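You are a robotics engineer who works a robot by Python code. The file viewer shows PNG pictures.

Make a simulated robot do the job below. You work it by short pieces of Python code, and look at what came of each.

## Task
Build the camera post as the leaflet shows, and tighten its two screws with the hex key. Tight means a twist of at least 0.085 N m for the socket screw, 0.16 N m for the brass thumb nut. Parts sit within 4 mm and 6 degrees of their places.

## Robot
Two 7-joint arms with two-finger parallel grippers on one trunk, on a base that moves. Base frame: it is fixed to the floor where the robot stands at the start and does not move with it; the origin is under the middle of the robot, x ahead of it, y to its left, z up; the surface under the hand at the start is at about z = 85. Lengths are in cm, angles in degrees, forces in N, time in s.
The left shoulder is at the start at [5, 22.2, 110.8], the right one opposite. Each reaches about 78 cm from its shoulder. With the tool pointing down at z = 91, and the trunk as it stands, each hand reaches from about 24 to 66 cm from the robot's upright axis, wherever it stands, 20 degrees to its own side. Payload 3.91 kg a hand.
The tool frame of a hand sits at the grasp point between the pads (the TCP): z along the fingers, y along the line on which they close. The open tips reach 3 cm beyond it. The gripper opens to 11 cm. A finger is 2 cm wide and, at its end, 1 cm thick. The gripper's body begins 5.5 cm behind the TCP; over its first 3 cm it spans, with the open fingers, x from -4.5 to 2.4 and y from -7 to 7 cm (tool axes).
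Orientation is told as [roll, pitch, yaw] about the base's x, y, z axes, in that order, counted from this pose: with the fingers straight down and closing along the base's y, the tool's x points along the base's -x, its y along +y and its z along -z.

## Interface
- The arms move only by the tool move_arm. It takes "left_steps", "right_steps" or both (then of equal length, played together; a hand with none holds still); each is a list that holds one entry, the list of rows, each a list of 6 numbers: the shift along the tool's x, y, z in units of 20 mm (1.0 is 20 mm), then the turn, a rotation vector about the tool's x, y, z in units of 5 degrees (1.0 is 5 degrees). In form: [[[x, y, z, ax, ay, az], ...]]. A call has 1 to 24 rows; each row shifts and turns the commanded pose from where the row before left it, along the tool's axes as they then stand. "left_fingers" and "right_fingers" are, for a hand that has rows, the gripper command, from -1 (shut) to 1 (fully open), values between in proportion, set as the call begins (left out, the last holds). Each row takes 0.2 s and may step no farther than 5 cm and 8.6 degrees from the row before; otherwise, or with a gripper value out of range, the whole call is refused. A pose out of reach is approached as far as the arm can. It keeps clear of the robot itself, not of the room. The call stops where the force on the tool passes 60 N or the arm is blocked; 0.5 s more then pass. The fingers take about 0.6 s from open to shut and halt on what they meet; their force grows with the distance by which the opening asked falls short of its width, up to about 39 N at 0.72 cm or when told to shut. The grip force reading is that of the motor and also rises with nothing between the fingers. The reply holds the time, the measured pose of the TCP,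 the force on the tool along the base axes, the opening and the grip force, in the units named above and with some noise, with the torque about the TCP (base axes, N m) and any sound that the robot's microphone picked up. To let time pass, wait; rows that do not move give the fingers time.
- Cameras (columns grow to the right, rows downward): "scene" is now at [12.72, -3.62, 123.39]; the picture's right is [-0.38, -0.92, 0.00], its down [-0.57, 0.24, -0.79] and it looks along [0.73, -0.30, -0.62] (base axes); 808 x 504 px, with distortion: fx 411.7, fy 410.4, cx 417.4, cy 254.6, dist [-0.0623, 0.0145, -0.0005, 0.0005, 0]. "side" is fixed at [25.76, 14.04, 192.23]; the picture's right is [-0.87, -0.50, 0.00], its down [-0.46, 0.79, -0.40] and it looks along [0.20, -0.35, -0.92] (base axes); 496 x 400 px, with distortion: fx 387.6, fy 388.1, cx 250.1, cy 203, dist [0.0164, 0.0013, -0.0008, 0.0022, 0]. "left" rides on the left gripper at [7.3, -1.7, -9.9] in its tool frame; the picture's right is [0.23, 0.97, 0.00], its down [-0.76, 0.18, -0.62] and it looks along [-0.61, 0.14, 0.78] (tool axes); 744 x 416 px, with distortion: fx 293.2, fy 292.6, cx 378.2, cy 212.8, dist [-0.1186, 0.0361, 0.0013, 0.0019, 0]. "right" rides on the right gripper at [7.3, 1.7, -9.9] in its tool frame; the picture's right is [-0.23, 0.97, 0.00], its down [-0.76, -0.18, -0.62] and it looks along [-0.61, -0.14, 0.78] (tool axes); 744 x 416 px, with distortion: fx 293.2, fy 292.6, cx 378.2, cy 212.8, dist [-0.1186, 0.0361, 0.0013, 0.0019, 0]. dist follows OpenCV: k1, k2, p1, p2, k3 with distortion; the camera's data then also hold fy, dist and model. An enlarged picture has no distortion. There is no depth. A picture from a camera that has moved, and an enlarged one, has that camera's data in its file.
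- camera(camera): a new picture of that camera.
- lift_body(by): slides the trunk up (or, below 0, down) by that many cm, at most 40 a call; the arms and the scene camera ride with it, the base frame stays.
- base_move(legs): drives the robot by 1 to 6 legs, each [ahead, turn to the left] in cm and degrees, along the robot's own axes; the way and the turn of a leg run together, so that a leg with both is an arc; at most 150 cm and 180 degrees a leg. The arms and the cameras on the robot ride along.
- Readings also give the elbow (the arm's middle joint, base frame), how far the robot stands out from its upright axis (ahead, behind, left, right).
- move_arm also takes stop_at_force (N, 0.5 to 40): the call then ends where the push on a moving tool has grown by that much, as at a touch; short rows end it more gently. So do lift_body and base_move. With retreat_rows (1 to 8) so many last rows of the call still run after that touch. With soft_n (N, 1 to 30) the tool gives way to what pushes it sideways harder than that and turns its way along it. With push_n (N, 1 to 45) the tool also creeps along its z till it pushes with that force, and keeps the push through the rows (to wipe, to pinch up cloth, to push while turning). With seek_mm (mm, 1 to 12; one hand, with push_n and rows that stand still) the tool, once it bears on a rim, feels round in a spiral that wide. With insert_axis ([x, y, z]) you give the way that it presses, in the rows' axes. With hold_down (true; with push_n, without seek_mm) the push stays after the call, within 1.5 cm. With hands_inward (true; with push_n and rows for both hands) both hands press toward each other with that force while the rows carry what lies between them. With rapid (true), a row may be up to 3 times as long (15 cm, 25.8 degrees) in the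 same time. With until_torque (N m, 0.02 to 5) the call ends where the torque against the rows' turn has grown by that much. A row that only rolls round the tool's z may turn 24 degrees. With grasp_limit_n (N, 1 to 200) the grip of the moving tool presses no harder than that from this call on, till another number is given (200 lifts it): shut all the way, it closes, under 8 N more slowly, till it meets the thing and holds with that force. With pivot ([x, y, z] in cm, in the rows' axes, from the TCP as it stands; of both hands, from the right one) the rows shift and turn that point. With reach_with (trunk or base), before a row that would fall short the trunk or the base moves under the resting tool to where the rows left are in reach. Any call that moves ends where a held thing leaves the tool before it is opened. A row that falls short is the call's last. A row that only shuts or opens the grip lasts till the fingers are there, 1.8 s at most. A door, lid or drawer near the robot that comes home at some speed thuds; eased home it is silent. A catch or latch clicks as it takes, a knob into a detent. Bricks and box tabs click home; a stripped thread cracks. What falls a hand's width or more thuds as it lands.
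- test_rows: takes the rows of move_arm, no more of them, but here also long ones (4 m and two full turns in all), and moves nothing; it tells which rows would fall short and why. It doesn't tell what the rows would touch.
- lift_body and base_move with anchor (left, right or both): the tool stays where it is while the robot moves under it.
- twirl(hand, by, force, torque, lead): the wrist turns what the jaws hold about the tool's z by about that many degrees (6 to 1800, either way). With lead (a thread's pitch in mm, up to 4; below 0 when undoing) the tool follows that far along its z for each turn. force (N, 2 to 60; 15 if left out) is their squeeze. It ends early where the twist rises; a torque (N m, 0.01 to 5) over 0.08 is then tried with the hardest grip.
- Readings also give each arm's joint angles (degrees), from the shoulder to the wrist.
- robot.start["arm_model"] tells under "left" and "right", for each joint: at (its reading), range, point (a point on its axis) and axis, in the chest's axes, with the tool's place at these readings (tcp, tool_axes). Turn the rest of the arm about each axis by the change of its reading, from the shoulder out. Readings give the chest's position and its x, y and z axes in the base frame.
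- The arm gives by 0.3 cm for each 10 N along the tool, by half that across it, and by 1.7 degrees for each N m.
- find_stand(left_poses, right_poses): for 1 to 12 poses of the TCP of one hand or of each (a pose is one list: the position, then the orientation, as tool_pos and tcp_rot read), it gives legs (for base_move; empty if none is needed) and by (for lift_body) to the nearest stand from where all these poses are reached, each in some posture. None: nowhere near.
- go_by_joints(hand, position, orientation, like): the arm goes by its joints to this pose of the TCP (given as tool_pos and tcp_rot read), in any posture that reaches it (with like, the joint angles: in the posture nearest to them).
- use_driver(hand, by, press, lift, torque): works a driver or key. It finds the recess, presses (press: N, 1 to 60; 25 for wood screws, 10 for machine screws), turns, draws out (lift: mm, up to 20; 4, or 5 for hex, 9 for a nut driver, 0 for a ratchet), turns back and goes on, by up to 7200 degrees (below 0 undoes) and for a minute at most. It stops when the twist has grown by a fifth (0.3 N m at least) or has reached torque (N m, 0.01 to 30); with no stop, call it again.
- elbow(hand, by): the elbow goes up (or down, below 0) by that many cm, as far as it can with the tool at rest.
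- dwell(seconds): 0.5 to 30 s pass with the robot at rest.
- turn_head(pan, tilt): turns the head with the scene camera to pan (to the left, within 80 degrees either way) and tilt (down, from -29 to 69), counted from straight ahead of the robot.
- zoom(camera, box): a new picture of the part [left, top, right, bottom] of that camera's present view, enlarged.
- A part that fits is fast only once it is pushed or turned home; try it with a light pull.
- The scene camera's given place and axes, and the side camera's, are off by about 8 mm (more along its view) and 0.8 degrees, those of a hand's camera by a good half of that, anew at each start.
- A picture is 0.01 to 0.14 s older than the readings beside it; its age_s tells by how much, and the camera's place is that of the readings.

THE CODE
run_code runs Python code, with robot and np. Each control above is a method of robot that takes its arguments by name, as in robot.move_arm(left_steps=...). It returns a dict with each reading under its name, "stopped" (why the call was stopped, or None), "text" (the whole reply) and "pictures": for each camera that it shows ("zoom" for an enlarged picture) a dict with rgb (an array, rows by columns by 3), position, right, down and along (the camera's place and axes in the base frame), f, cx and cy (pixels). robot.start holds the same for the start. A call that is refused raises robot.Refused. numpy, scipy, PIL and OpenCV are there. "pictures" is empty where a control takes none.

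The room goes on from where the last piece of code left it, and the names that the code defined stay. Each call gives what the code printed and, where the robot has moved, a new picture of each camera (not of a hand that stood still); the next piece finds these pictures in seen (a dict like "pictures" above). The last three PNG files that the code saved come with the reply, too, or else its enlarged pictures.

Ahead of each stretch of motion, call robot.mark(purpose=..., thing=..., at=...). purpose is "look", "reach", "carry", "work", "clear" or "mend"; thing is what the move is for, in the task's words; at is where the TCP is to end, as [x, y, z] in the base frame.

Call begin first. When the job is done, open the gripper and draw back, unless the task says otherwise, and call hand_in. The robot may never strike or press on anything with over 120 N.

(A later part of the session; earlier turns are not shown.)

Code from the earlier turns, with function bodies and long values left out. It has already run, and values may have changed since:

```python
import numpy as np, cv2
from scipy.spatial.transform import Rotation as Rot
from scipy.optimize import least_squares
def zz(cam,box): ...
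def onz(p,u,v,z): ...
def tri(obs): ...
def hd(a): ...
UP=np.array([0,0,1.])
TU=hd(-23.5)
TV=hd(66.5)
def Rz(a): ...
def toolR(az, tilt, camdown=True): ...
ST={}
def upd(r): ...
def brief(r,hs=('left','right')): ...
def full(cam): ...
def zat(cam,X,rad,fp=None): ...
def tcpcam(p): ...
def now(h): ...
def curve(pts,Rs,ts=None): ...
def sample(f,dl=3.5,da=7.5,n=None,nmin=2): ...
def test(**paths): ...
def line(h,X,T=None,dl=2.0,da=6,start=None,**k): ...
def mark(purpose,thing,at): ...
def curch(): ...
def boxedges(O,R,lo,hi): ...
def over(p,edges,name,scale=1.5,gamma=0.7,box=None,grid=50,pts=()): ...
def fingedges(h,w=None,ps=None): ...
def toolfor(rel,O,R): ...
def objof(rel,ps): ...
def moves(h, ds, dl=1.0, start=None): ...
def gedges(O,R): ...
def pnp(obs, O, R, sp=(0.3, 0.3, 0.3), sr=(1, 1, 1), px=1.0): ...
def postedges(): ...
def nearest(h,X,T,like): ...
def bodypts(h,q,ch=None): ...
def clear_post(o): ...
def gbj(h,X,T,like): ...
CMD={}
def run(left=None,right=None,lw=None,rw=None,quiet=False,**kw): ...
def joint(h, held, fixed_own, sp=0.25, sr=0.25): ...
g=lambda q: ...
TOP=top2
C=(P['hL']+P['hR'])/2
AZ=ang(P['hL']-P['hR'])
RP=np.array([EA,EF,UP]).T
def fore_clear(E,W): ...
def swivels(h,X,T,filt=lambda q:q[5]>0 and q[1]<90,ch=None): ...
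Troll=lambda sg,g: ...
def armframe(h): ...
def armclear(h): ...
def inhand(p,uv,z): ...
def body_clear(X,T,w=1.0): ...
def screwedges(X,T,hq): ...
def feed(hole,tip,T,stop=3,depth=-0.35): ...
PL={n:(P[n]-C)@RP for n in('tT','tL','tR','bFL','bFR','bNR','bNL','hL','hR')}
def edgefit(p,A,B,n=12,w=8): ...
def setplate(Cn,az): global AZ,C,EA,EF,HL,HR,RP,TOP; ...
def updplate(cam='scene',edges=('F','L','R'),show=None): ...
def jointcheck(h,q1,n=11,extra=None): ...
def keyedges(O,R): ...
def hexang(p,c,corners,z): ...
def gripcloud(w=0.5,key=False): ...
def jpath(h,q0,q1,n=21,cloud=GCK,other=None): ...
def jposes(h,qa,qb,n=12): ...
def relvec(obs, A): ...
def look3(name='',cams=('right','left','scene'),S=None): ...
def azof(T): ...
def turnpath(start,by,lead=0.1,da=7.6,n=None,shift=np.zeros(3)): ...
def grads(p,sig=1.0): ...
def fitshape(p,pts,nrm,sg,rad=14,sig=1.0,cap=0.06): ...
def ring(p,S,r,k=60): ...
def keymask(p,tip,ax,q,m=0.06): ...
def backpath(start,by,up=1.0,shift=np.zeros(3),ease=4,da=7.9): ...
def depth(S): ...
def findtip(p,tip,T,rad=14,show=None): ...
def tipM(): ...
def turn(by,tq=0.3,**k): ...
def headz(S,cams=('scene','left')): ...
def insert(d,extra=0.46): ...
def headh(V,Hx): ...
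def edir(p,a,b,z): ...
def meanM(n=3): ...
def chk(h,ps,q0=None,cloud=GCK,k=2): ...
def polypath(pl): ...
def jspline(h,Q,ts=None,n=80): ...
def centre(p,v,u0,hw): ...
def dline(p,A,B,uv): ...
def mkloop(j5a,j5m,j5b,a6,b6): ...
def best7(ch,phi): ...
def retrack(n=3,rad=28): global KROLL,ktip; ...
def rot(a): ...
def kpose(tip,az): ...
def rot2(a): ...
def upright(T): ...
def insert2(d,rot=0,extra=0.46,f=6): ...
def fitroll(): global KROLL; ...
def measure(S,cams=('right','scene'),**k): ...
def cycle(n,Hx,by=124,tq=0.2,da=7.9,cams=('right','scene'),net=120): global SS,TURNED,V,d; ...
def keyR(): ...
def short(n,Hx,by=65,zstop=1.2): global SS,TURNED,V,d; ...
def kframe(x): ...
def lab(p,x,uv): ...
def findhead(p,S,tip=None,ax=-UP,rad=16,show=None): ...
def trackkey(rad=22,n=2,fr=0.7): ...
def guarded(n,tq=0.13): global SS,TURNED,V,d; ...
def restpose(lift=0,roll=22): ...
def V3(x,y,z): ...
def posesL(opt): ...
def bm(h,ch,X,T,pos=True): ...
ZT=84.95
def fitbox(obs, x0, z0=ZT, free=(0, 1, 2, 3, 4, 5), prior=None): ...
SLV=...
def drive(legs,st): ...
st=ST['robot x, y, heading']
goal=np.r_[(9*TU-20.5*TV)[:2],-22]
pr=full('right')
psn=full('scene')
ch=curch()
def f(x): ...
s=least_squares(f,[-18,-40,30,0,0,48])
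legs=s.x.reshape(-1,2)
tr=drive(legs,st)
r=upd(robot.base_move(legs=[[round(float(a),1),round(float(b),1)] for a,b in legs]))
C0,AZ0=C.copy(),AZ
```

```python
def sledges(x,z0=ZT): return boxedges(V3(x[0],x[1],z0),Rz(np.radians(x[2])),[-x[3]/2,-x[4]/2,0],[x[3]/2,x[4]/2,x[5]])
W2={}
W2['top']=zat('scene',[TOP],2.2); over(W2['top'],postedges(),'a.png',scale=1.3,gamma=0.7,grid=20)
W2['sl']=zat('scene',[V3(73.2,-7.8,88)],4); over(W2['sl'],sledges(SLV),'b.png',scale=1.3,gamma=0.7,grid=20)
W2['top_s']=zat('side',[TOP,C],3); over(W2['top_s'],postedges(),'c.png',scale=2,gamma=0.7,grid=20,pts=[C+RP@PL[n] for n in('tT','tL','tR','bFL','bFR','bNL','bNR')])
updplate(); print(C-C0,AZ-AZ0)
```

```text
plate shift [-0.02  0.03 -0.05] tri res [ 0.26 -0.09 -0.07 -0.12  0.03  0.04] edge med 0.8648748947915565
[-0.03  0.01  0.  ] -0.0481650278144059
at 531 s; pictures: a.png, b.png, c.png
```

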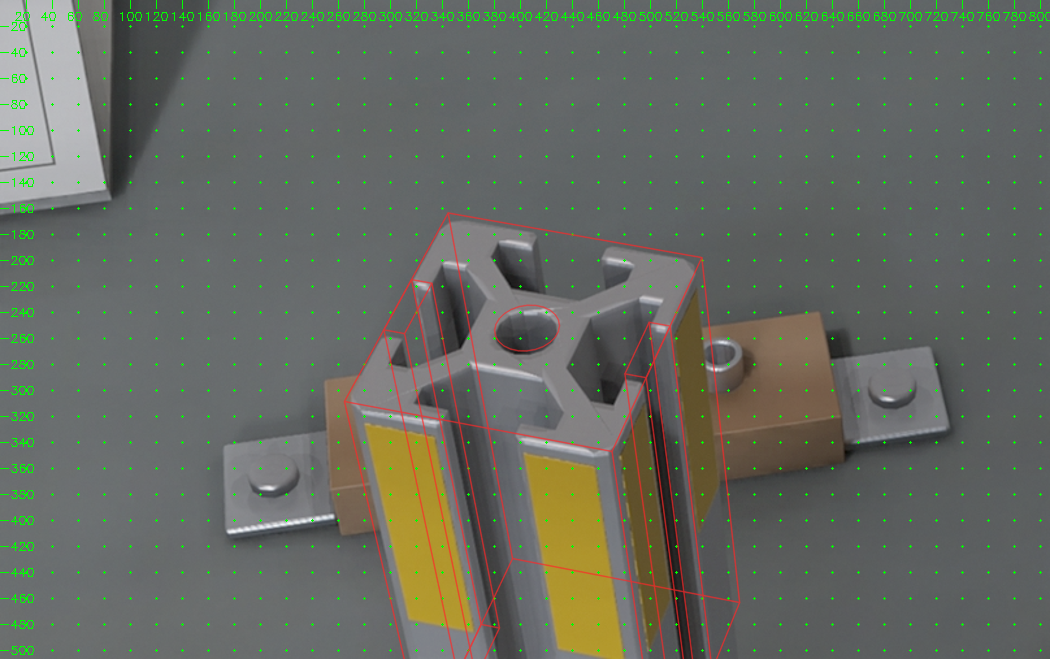

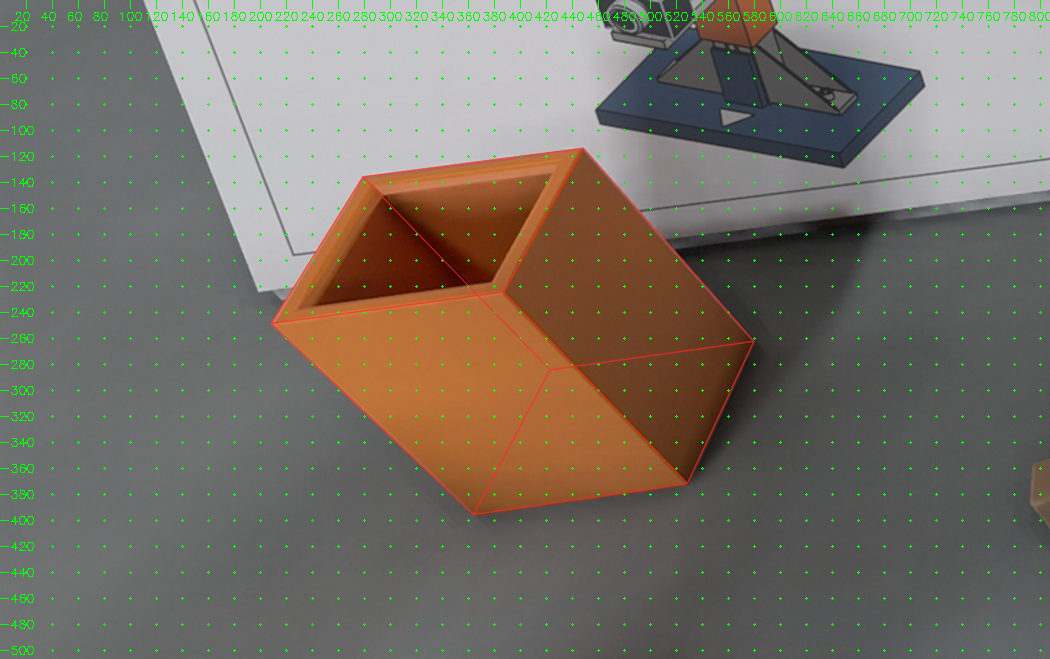

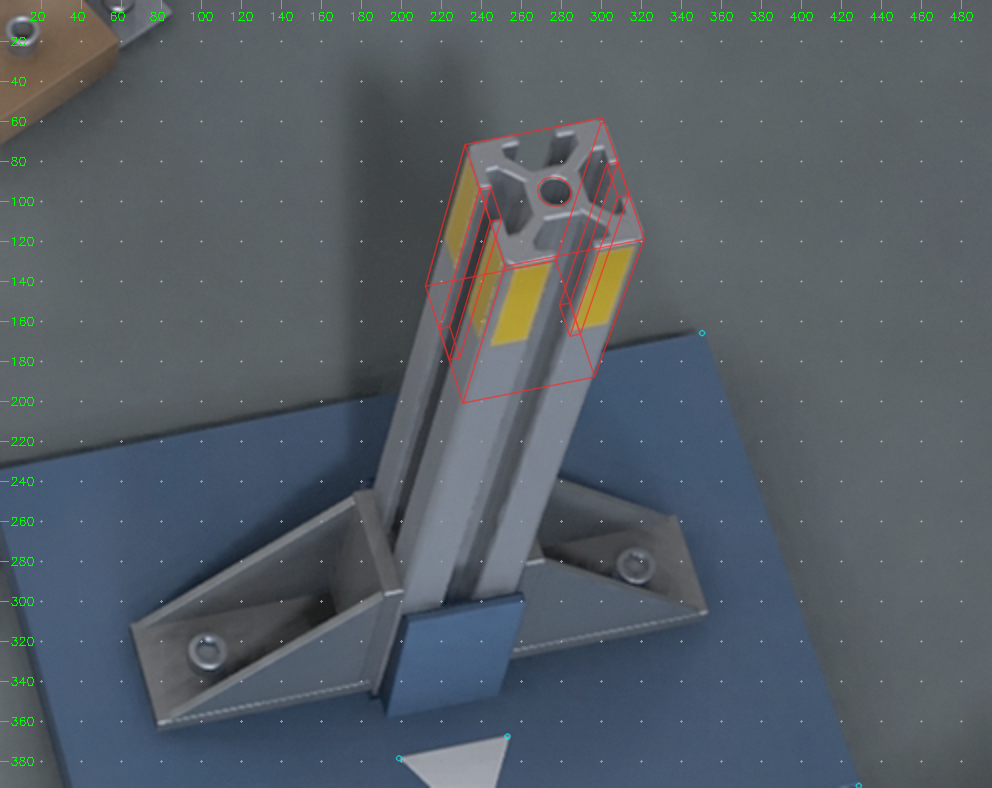

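```python
def gcloud(h,w):
    c=gripcloud(w); m=(c[:,0]>4); c[m,1]=np.where(c[m,1]>0,1.9,-1.9)+(1.7 if h=='right' else -1.7); c[m&(c[:,0]<5),0]=5.9; return c
saz=SLV[2]+180; TS=toolR(saz,58,False); XS=V3(SLV[0],SLV[1],89.8)+1.55*hd(saz)
X,T=CMD['left']; Xpre=XS-4.5*TS[:,2]+0.8*UP
ps=sample(curve([X,X+[2,6,-4],Xpre-6*TS[:,2]+4*UP,Xpre],[T,TS,TS],[0,0.85,1]),3.8,7.8)
o,qe=chk('left',ps,cloud=gcloud('left',7),k=2); print(test(left=ps))
T2=toolR(AZ,58,False); X2=TOP+(4.85+1.2)*UP+1.55*hd(AZ)
pb=sample(curve([XS,XS+[-1,0,14],X2+[16,14,5],X2+3*UP,X2],[TS,TS,T2,T2],[0,0.12,0.85,1]),3.8,7.8)
o,qe2=chk('left',pb,q0=qe,cloud=gcloud('left',4),k=3)
pd=line('left',X2-(1.2+15.66)*UP,T2,start=(X2,T2)); o,_=chk('left',pd,q0=qe2,cloud=gcloud('left',4)[:-16],k=2)
```

```text
0 [ 67  90 -47 103 -26  81 -63] err 0.0 tcp [ 45.  -8. 124.] E [ 26.  23. 122.] post 30.8 fore 52.7 zmin 122.1
   2 [ 65  98 -50 107 -25  72 -65] err 0.0 tcp [ 46.  -6. 122.] E [ 23.  24. 124.] post 30.9 fore 53.3 zmin 120.2
   4 [ 61 104 -56 110 -27  57 -65] err 0.0 tcp [ 49.  -5. 118.] E [ 20.  25. 125.] post 30.6 fore 52.7 zmin 116.1
   6 [ 57 104 -61 112 -32  40 -62] err 0.0 tcp [ 53.  -4. 113.] E [ 21.  25. 125.] post 31.1 fore 50.6 zmin 111.0
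   8 [ 47  98 -61 111 -48  22 -46] err 0.0 tcp [ 57.  -4. 108.] E [ 23.  24. 124.] post 33.3 fore 47.5 zmin 105.4
   10 [  32   88  -49  108 -110   15   15] err 0.0 tcp [ 61.  -4. 102.] E [ 27.  23. 120.] post 35.7 fore 43.9 zmin 99.8
   12 [  22   71  -36  101 -147   30   45] err 0.0 tcp [65. -5. 97.] E [ 29.  20. 112.] post 35.3 fore 40.2 zmin 94.7
   14 [  25   61  -37   90 -147   28   36] err 0.0 tcp [68. -6. 93.] E [ 30.  17. 108.] post 36.2 fore 40.6 zmin 90.5
every row is in reach
   0 [  32   52  -43   75 -143   23   27] err 0.0 tcp [72. -7. 90.] E [ 32.  13. 106.] post 37.3 fore 41.0 zmin 87.4
   3 [  34   61  -40   92 -137   33   27] err 0.0 tcp [69. -9. 98.] E [ 32.  16. 110.] post 34.8 fore 39.3 zmin 95.4
   6 [ 44  70 -46 101 -99  34  -6] err 0.0 tcp [ 64. -13. 105.] E [ 32.  18. 114.] post 30.9 fore 39.7 zmin 102.6
   9 [ 50  68 -43 106 -79  48 -26] err 0.0 tcp [ 56. -19. 111.] E [ 33.  17. 115.] post 22.7 fore 38.0 zmin 108.1
   12 [ 57  58 -43 108 -70  62 -34] err 0.0 tcp [ 49. -26. 114.] E [ 36.  13. 114.] post 13.7 fore 34.3 zmin 111.6
   15 [ 63  44 -46 104 -64  74 -43] err 0.0 tcp [ 42. -32. 115.] E [ 40.   6. 113.] post 7.4 fore 29.6 zmin 113.0
   18 [ 66  30 -51  97 -61  83 -52] err 0.0 tcp [ 37. -36. 115.] E [ 41.  -1. 112.] post 5.0 fore 24.3 zmin 112.4
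   19 [ 65  29 -52  98 -62  81 -51] err 0.0 tcp [ 36. -37. 114.] E [ 41.  -1. 112.] post 4.0 fore 22.8 zmin 111.3
   0 [ 65  29 -52  98 -62  81 -51] err 0.0 tcp [ 36. -37. 114.] E [ 41.  -1. 112.] post 9.2 fore 22.8 zmin 113.1
   2 [ 62  30 -53  98 -64  80 -54] err 0.0 tcp [ 36. -37. 111.] E [ 41.  -0. 110.] post 7.4 fore 21.0 zmin 110.4
   4 [ 58  30 -55  98 -66  78 -58] err 0.0 tcp [ 36. -37. 107.] E [ 40.   0. 109.] post 5.4 fore 18.8 zmin 106.6
   6 [ 54  30 -56  96 -68  77 -63] err 0.0 tcp [ 36. -37. 103.] E [ 39.   1. 107.] post 3.6 fore 17.2 zmin 102.8
   8 [ 51  30 -58  94 -70  75 -68] err 0.0 tcp [ 36. -37. 100.] E [ 38.   1. 106.] post 3.5 fore 16.3 zmin 99.0
   10 [ 48  29 -59  91 -71  74 -71] err 0.0 tcp [ 36. -37.  97.] E [ 37.   1. 105.] post 3.0 fore 16.2 zmin 96.2
at 531 s; pictures: scene, side
```

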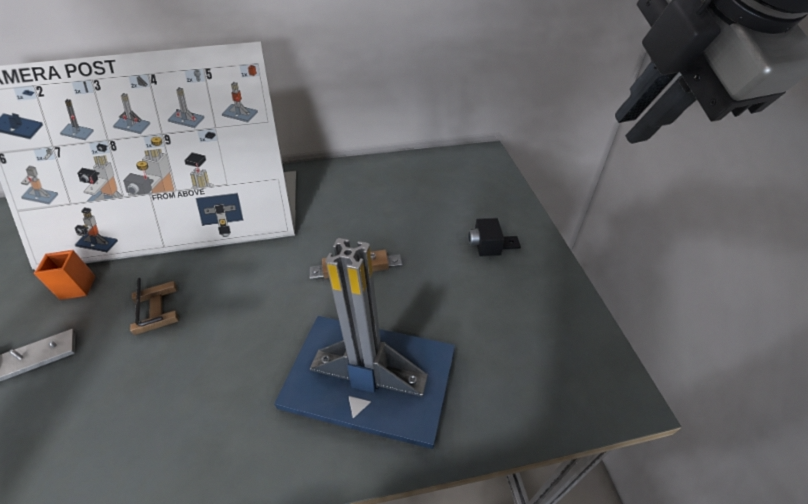

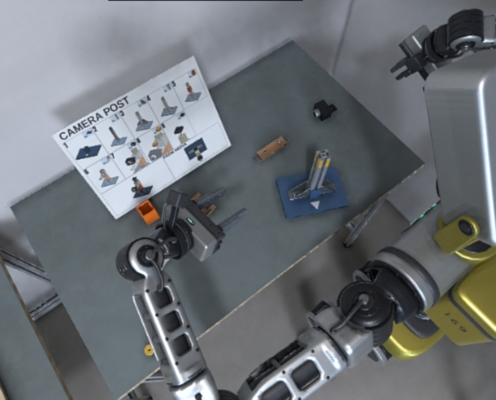

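```python
ps=sample(curve([X,X+[3,4,-4],Xpre-5*TS[:,2]+4*UP,Xpre],[T,toolR(115,42,False),TS,TS],[0,0.45,0.9,1]),3.8,7.8)
o,qe=chk('left',ps,cloud=gcloud('left',7),k=2); tt=test(left=ps); print(tt); assert tt.startswith('every')
mark('reach','orange sleeve',XS)
r=run(left=ps,lw=6.2)
p=zat('left',[V3(*SLV[:2],88)],3.5); W2['sl_l']=p; over(p,sledges(SLV),'a.png',scale=1.5,gamma=0.7,grid=20)
```

```text
0 [ 67  90 -47 103 -26  81 -63] err 0.0 tcp [ 45.  -8. 124.] E [ 26.  23. 122.] post 30.8 fore 52.7 zmin 122.1
   2 [ 67  94 -48 106 -32  76 -58] err 0.0 tcp [ 46.  -7. 122.] E [ 24.  24. 123.] post 30.6 fore 53.0 zmin 120.0
   4 [ 64  96 -49 108 -43  68 -49] err 0.0 tcp [ 49.  -6. 119.] E [ 24.  24. 124.] post 30.0 fore 51.9 zmin 115.7
   6 [ 60  93 -51 109 -60  61 -36] err 0.0 tcp [ 53.  -5. 113.] E [ 25.  24. 123.] post 30.6 fore 49.3 zmin 110.5
   8 [ 54  90 -56 108 -75  45 -24] err 0.0 tcp [ 58.  -5. 108.] E [ 26.  23. 122.] post 33.0 fore 46.6 zmin 104.8
   10 [ 49  84 -61 104 -98  29  -1] err 0.0 tcp [ 62.  -5. 102.] E [ 28.  22. 119.] post 35.6 fore 43.9 zmin 99.2
   12 [  38   74  -55   98 -139   25   40] err 0.0 tcp [66. -5. 97.] E [ 30.  20. 115.] post 36.0 fore 41.2 zmin 94.3
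   14 [  31   64  -47   90 -150   25   44] err 0.0 tcp [68. -6. 93.] E [ 31.  17. 110.] post 36.2 fore 40.6 zmin 90.5
every row is in reach
t 534.3 stopped None
  left [68.56, -5.81, 92.91] [0.1, 58.2, 157.4] F [-0.4, -0.2, 0.2] M [0.02, 0.01, -0.01] open 6.19 0.1 q [37.2, 65.7, -55.7, 89.3, -152.7, 23.7, 50.7]
   ["left joints allow a turn about the tool's z of: [240.0, -220.0]"]
   actual-cmd [ 0.03 -0.35 -0.06] [-0.25 -0.12 -0.15]
at 534 s; pictures: scene, left, side, a.png
```

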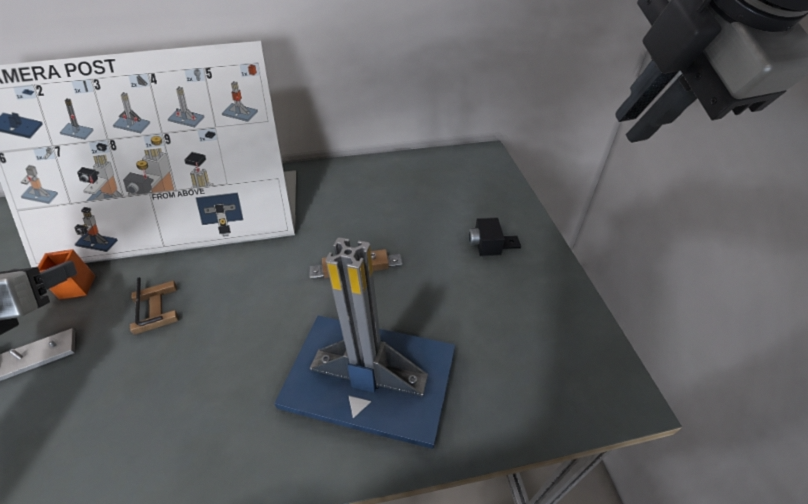

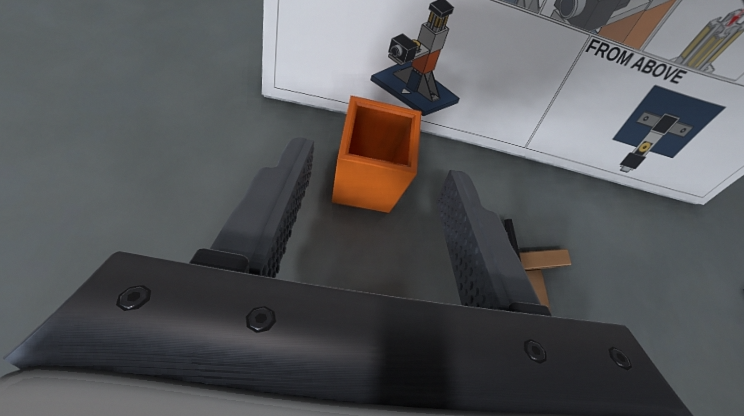

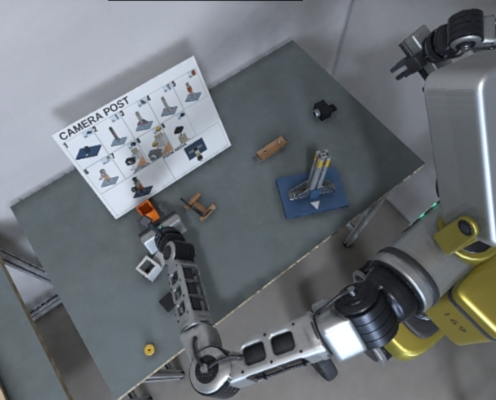

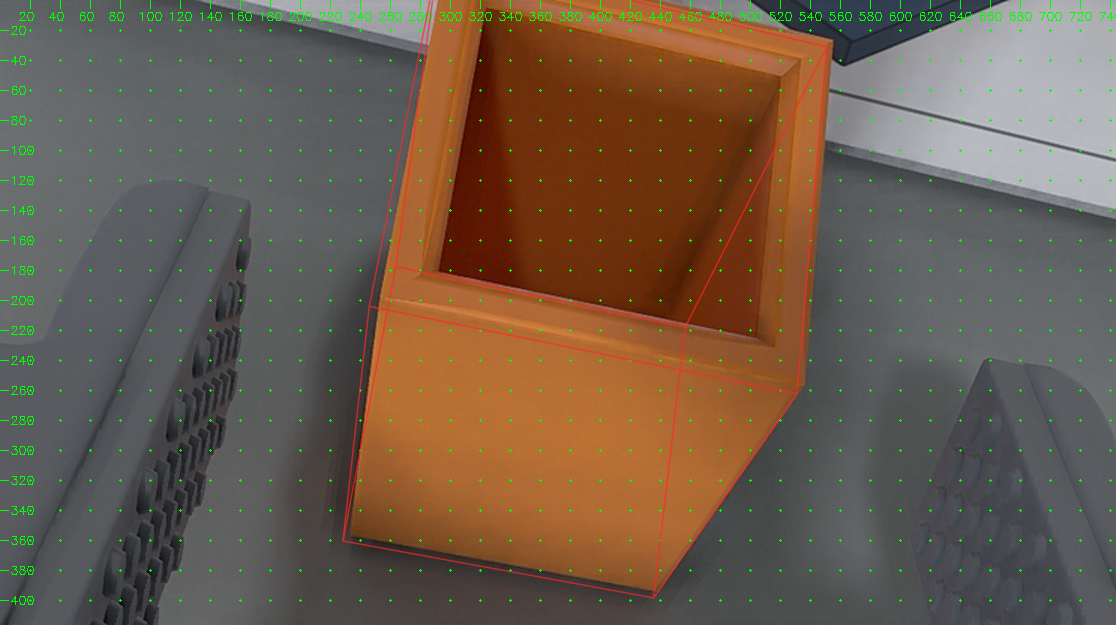

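```python
X,T=now('left')
ps=line('left',XS+0.06*TS[:,1],TS,dl=1.5,start=(X,T))
r=run(left=ps)
r=run(left=[[0.]*6]*5,lw=0,grasp_limit_n=25)
p=zat('left',[V3(*SLV[:2],88.5)],4); W2['sl_g']=p; over(p,sledges(SLV),'a.png',scale=1.6,gamma=0.7,grid=20)
p=zat('scene',[V3(*SLV[:2],88)],4); W2['sl_gs']=p; over(p,sledges(SLV)+fingedges('left'),'b.png',scale=1.3,gamma=0.7,grid=20)
```

```text
t 535.7 stopped None
  left [71.84, -7.05, 89.89] [0.1, 57.8, 157.3] F [0.0, -0.4, -0.8] M [-0.01, -0.03, -0.03] open 6.19 0.0 q [42.1, 57.4, -59.9, 75.9, -148.1, 19.5, 43.2]
   ["left joints allow a turn about the tool's z of: [240.0, -230.0]"]
   actual-cmd [ 0.08 -0.24 -0.11] [ 0.01  0.02 -0.37]
t 537.7 stopped None
  left [71.84, -7.08, 89.9] [-0.1, 57.7, 157.8] F [0.3, 0.3, 0.2] M [0.0, -0.02, -0.03] open 3.96 23.5 q [41.6, 57.1, -59.1, 76.1, -149.0, 20.1, 43.9]
   ["left joints allow a turn about the tool's z of: [240.0, -230.0]"]
   actual-cmd [ 0.17 -0.26  0.01] [0.   0.03 0.11]
at 538 s; pictures: scene, left, side, a.png, b.png
```

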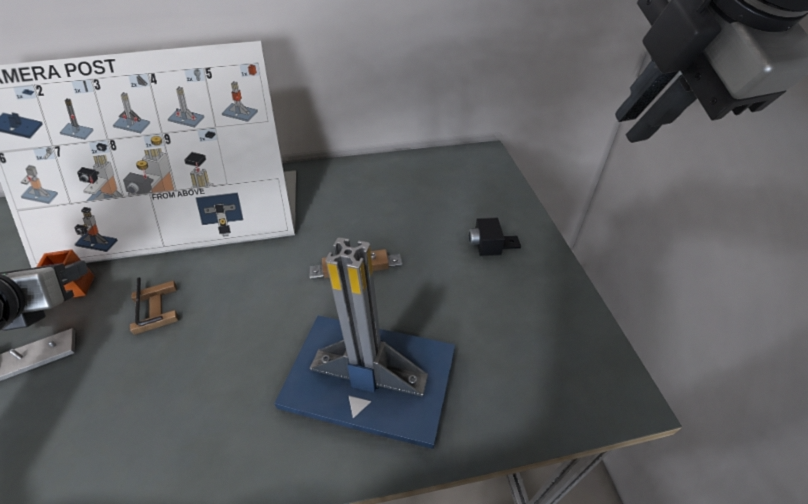

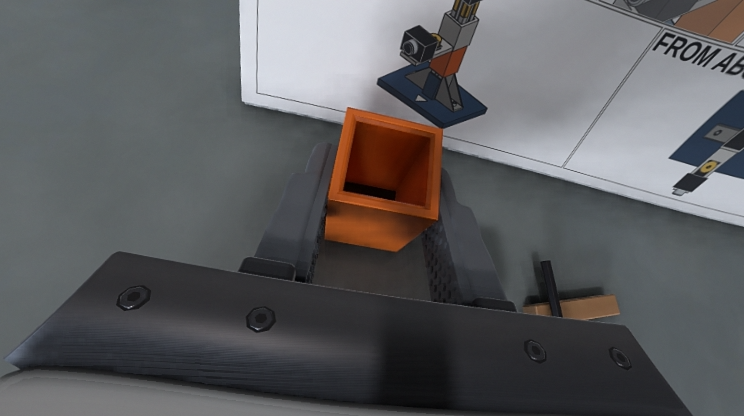

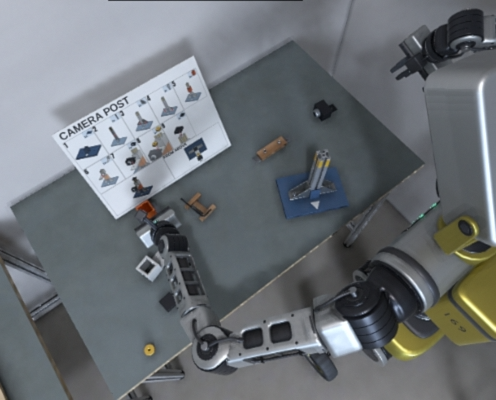

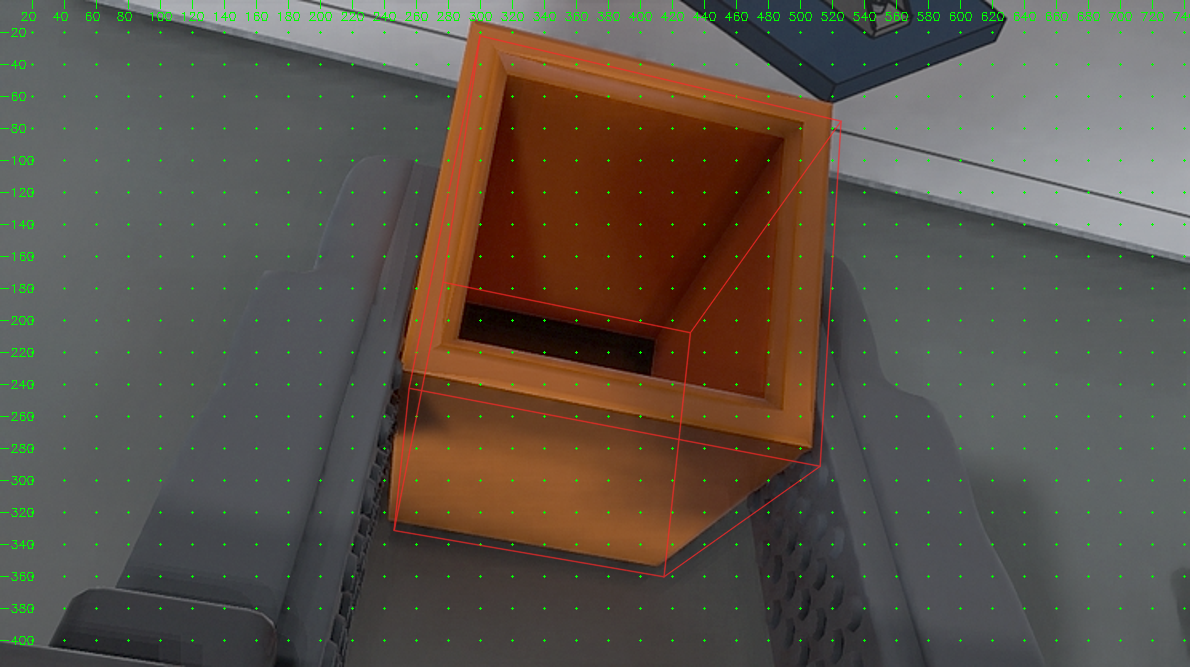

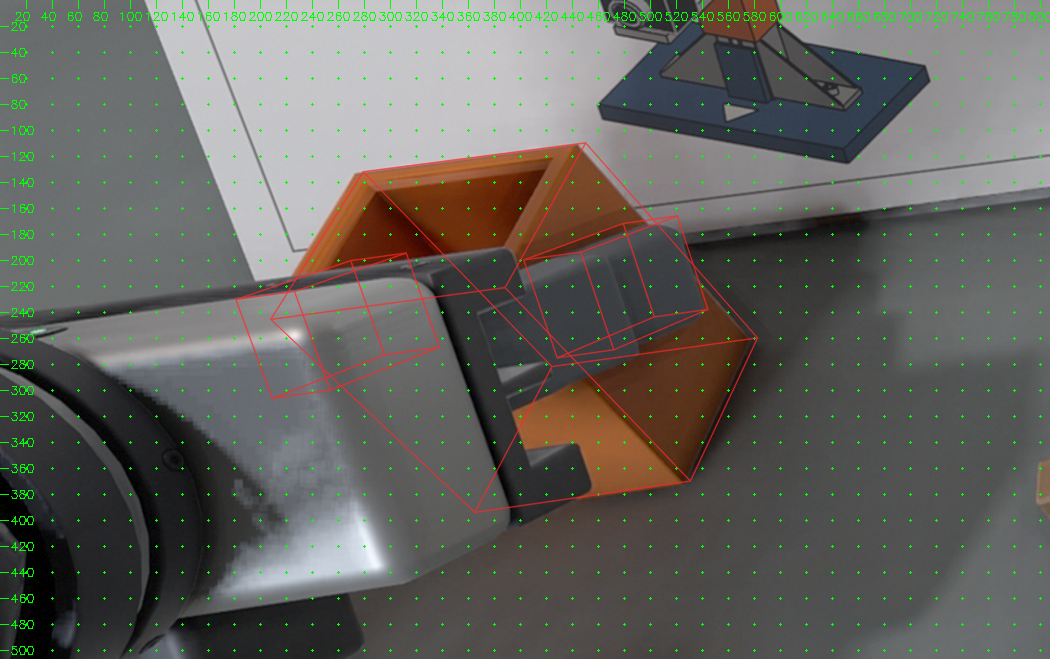

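```python
p=W2['sl_g']; h=5.97
O,R=pnp([(p,(2,2,h),(294,13)),(p,(2,-2,h),(520,64)),(p,(-2,-2,h),(507,280)),(p,(-2,2,h),(251,230)),(p,(-2,2,0),(243,324)),(p,(-2,-2,0),(412,353))],V3(*SLV[:2],ZT),Rz(np.radians(SLV[2])),sr=(0.5,0.5,1))
X,T=tcpcam(p); relS=((O-X)@T,T.T@R); print(relS[0])
RS2=Rz(np.radians(AZ+180)); X2,T2=toolfor(relS,TOP+1.5*UP,RS2)
X,T=now('left')
pb=sample(curve([X,X+[-1,0,14],X2+[16,14,5],X2+3*UP,X2],[T,T,T2,T2],[0,0.12,0.85,1]),3.8,7.8)
o,qe2=chk('left',pb,cloud=gcloud('left',4),k=3); tt=test(left=pb); print(tt); assert tt.startswith('every')
print([np.round(objof(relS,p_)[0]-TOP,1).tolist() for p_ in pb[-6:]])
mark('carry','orange sleeve',toolfor(relS,C+5.6*UP,RS2)[0])
r=run(left=pb)
O,R=objof(relS,now('left')); E=boxedges(O,R,[-2,-2,0],[2,2,h])+postedges()[:12]
W3={}
for c,sc in(('scene',1.4),('side',2.2),('left',1.5)):
    p=zat(c,[TOP,O+h*UP],3); W3[c]=p; over(p,E,c+'.png',scale=sc,gamma=0.7,grid=20)
```

```text
pnp [ 0.16  0.09 -0.02 -0.13  0.1   0.19] res [ 0.5 -0.8 -0.1  0.9  0.1 -0.9 -0.5  0.9  0.3  0.3 -0.2 -0.2]
[-3.23  0.03  4.12]
   0 [  41   57  -57   76 -148   21   42] err 0.0 tcp [72. -7. 90.] E [ 34.  14. 109.] post 37.3 fore 41.1 zmin 87.4
   3 [  45   65  -56   92 -139   30   37] err 0.0 tcp [69. -9. 98.] E [ 33.  17. 112.] post 34.9 fore 39.3 zmin 95.5
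   6 [ 59  73 -64 101 -96  30  -4] err 0.0 tcp [ 64. -13. 105.] E [ 32.  19. 117.] post 31.0 fore 39.8 zmin 102.8
   9 [ 63  71 -59 107 -74  43 -27] err 0.0 tcp [ 57. -19. 111.] E [ 33.  18. 117.] post 22.9 fore 38.2 zmin 108.4
   12 [ 68  62 -57 108 -64  57 -37] err 0.0 tcp [ 49. -26. 114.] E [ 37.  14. 117.] post 14.0 fore 34.6 zmin 111.9
   15 [ 72  48 -58 104 -58  68 -46] err 0.0 tcp [ 42. -31. 116.] E [ 40.   8. 116.] post 7.8 fore 30.0 zmin 113.4
   18 [ 74  34 -60  97 -54  78 -55] err 0.0 tcp [ 37. -36. 115.] E [ 42.   1. 115.] post 5.3 fore 24.8 zmin 112.7
   19 [ 72  33 -61  98 -56  76 -54] err 0.0 tcp [ 36. -37. 114.] E [ 42.   1. 115.] post 4.3 fore 23.3 zmin 111.7
every row is in reach
[[8.8, 6.6, 2.9], [6.6, 4.9, 3.2], [4.6, 3.5, 3.2], [2.9, 2.3, 3.1], [0.9, 0.8, 2.6], [0.0, 0.0, 1.5]]
t 541.9 stopped None
  left [36.01, -36.39, 114.06] [-0.3, 57.9, 41.5] F [0.9, 0.8, -1.0] M [0.03, -0.04, 0.04] open 3.96 22.9 q [73.2, 33.8, -62.2, 99.2, -54.5, 74.9, -54.5]
   ["left joints allow a turn about the tool's z of: [120.0, -280.0]"]
   actual-cmd [ 0.17  0.08 -0.13] [-0.04  0.09 -0.05]
at 542 s; pictures: scene, left, side, scene.png, side.png, left.png
```

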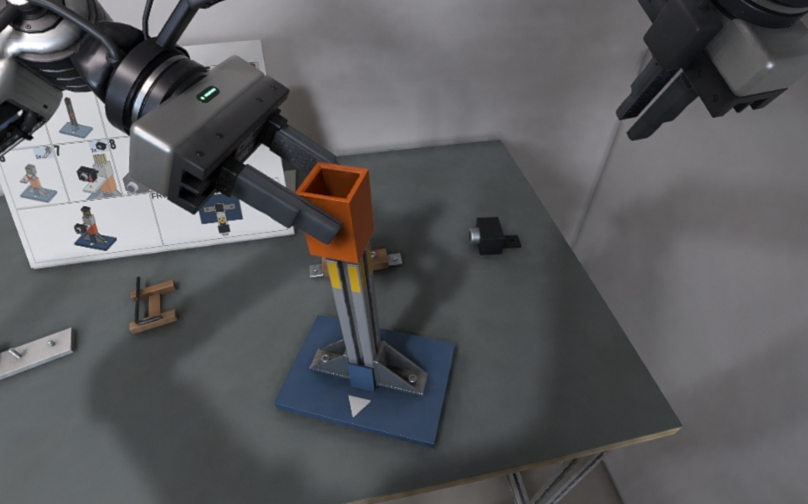

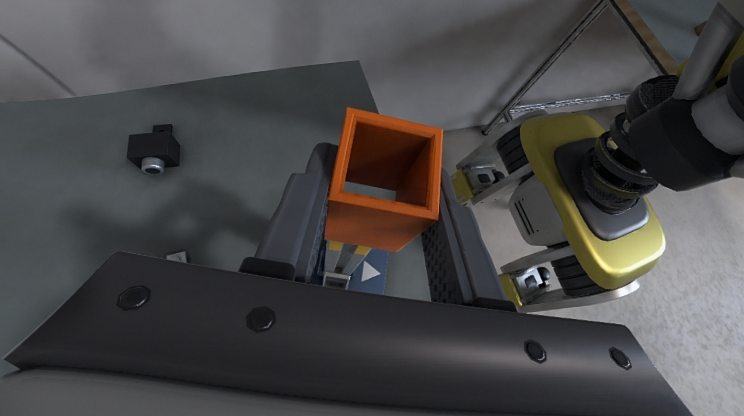

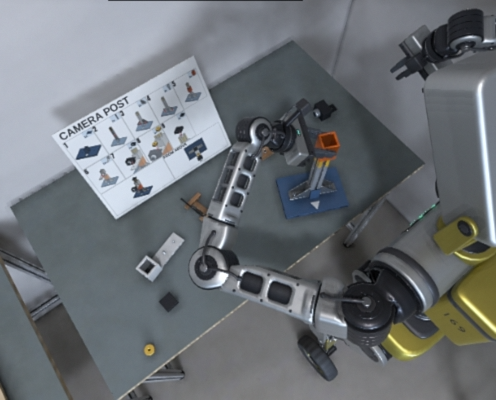

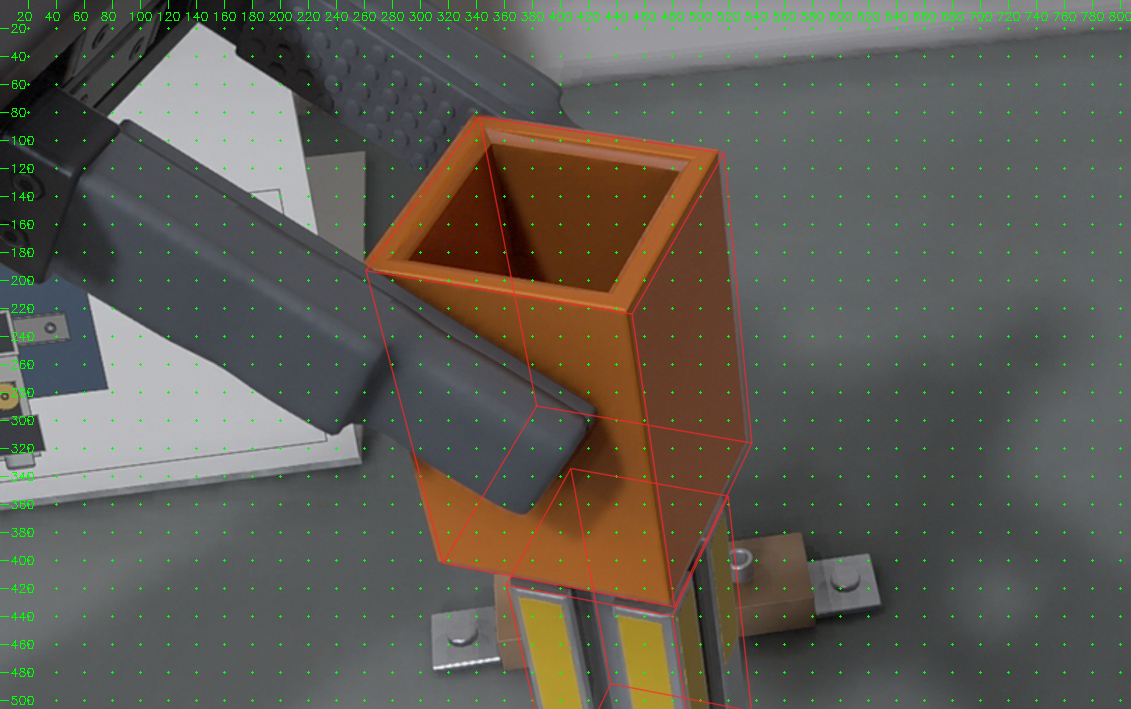

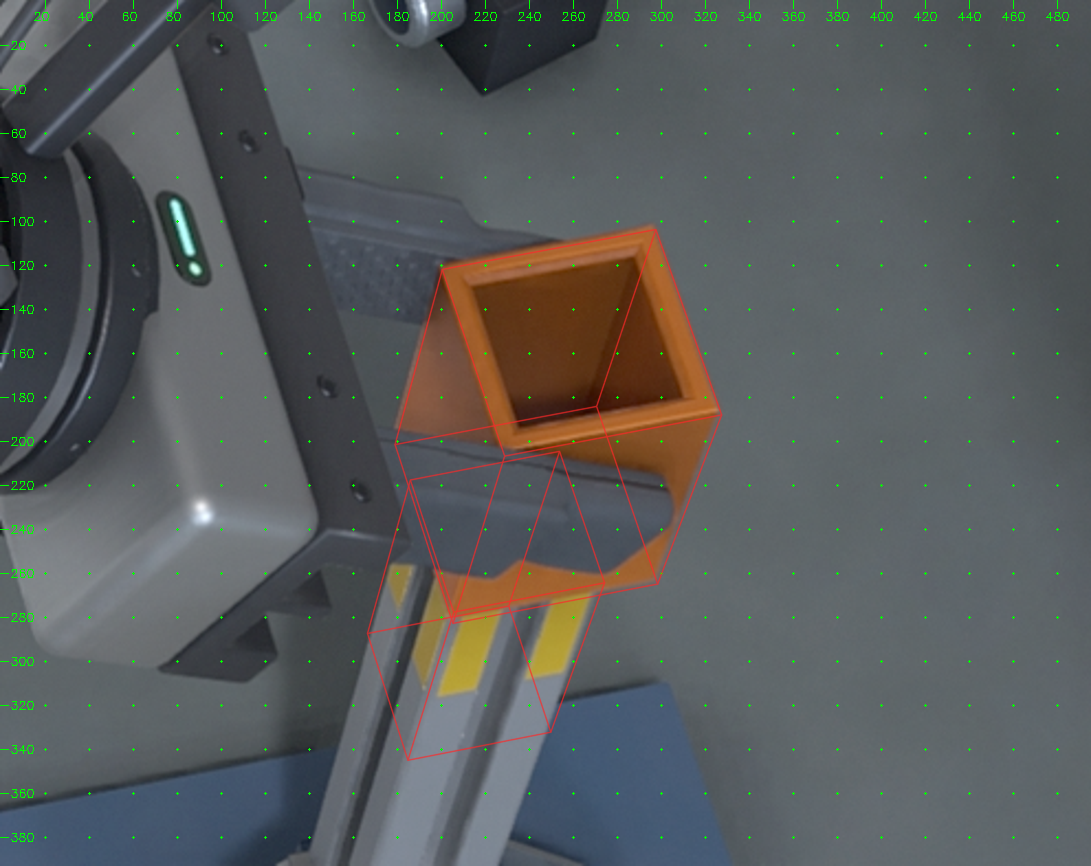

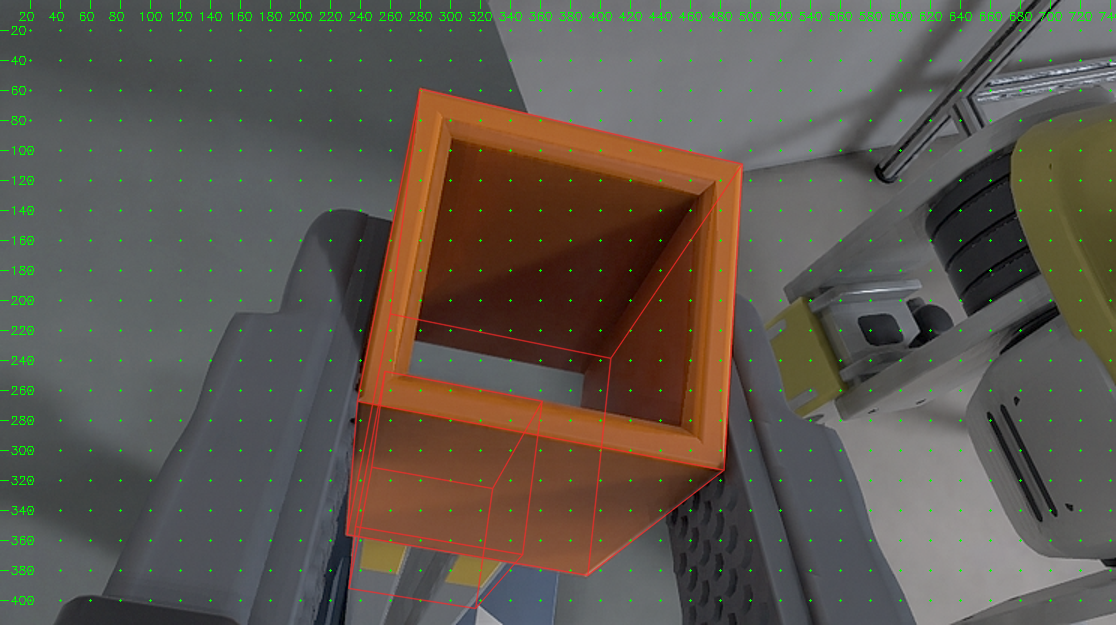

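```python
ps_,pd_=W3['scene'],W3['side']
O2,R2=pnp([(ps_,(-2,2,h),(339,82)),(ps_,(2,2,h),(513,108)),(ps_,(2,-2,h),(447,222)),(ps_,(-2,-2,h),(259,190)),(ps_,(-2,-2,0),(313,400.5)),(ps_,(2,-2,0),(478.5,432)),(ps_,(2,2,0),(533,315)),
 (pd_,(-2,2,h),(200,120.5)),(pd_,(2,2,h),(296.5,101.5)),(pd_,(2,-2,h),(327,185)),(pd_,(-2,-2,h),(229,204.5)),(pd_,(2,-2,0),(298,263)),(pd_,(-2,-2,0),(205,280.5))],O,R,sr=(.4,.4,.4))
tp=tri([(W2['top'],404.5,254),(W2['top_s'],276.5,95)]); print('post top',(tp-TOP)@RP)
print('sleeve',(O2-TOP)@RP,np.degrees(Rot.from_matrix(RS2.T@R2).as_rotvec()))
dh=np.r_[(tp-O2)[:2],0]; gap=O2[2]-TOP[2]
X,T=CMD['left']
r=run(left=moves('left',[dh-(gap-0.5)*UP]+[-0.25*UP]*6+[-0.5*UP]*2,dl=1.2,start=(X,T)),stop_at_force=4)
O,R=objof(relS,now('left')); print((O-TOP)@RP)
```

```text
pnp [-0.06 -0.01  0.05 -0.22  0.09  0.11] res [ 0.4 -0.8  1.4 -1.1  1.7 -1.  -0.7  0.1 -0.  -0.2  0.2 -0.7  0.8 -0.2 -0.6  1.  -0.1  1.8 -0.4  2.4 -1.1  1.7 -0.5  1.8 -0.6  2.3]
post top [ 0.02 -0.03 -0.03]
sleeve [0.05 0.44 1.38] [-0.18  0.03 -0.06]
t 543.8 stopped stopped in row 6 (left hand): the force on the tool changed by as much as was asked; the commanded pose now lies on the row's line, as far along as the tool got
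  left [36.45, -36.71, 112.67] [-0.2, 58.0, 41.7] F [-0.5, 1.2, -0.5] M [-0.01, 0.04, 0.03] open 3.96 24.0 q [71.7, 33.3, -62.9, 98.0, -55.6, 74.6, -56.4]
   ["left joints allow a turn about the tool's z of: [120.0, -290.0]", "stopped in row 6 (left hand): the force on the tool changed by as much as was asked; the commanded pose now lies on the row's line, as far along as the tool got"]
[ 0.04 -0.13 -0.2 ]
at 544 s; pictures: scene, left, side
```

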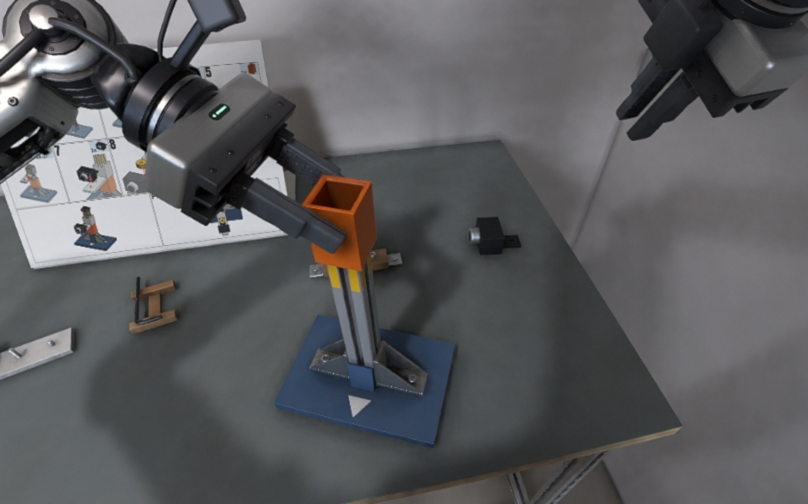

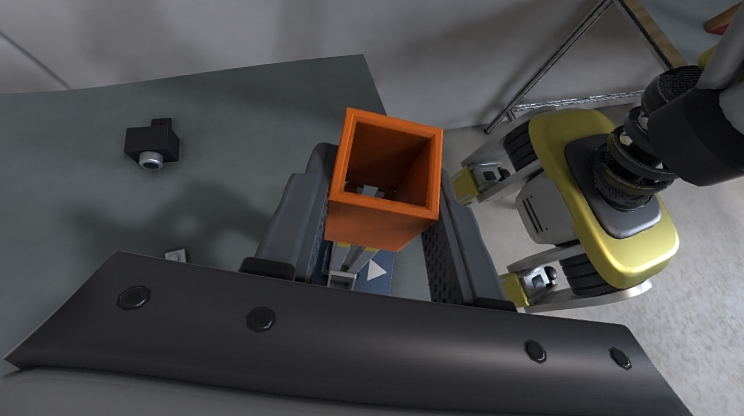

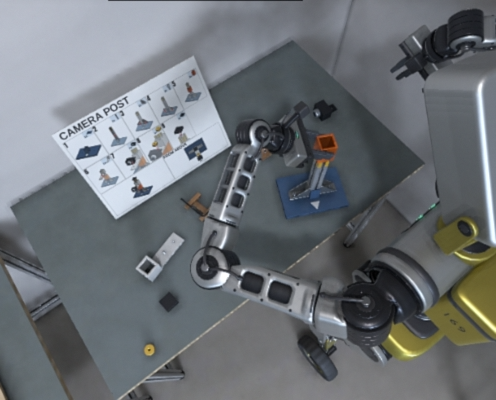

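```python
O,R=objof(relS,now('left')); E=boxedges(O,R,[-2,-2,0],[2,2,h])+postedges()[:12]
for c,sc in(('scene',1.4),('side',2.2)):
    p=zat(c,[TOP-3*UP,O+h*UP],2); W3[c]=p; over(p,E,c+'.png',scale=sc,gamma=0.7,grid=20)
p=zat('left',[TOP],2); W3['left']=p; over(p,boxedges(O,R,[-1.575,-1.575,0],[1.575,1.575,0.2])+postedges()[:12],'left.png',scale=1.6,gamma=0.5,grid=20)
```

```text
at 544 s; pictures: scene.png, side.png, left.png
```

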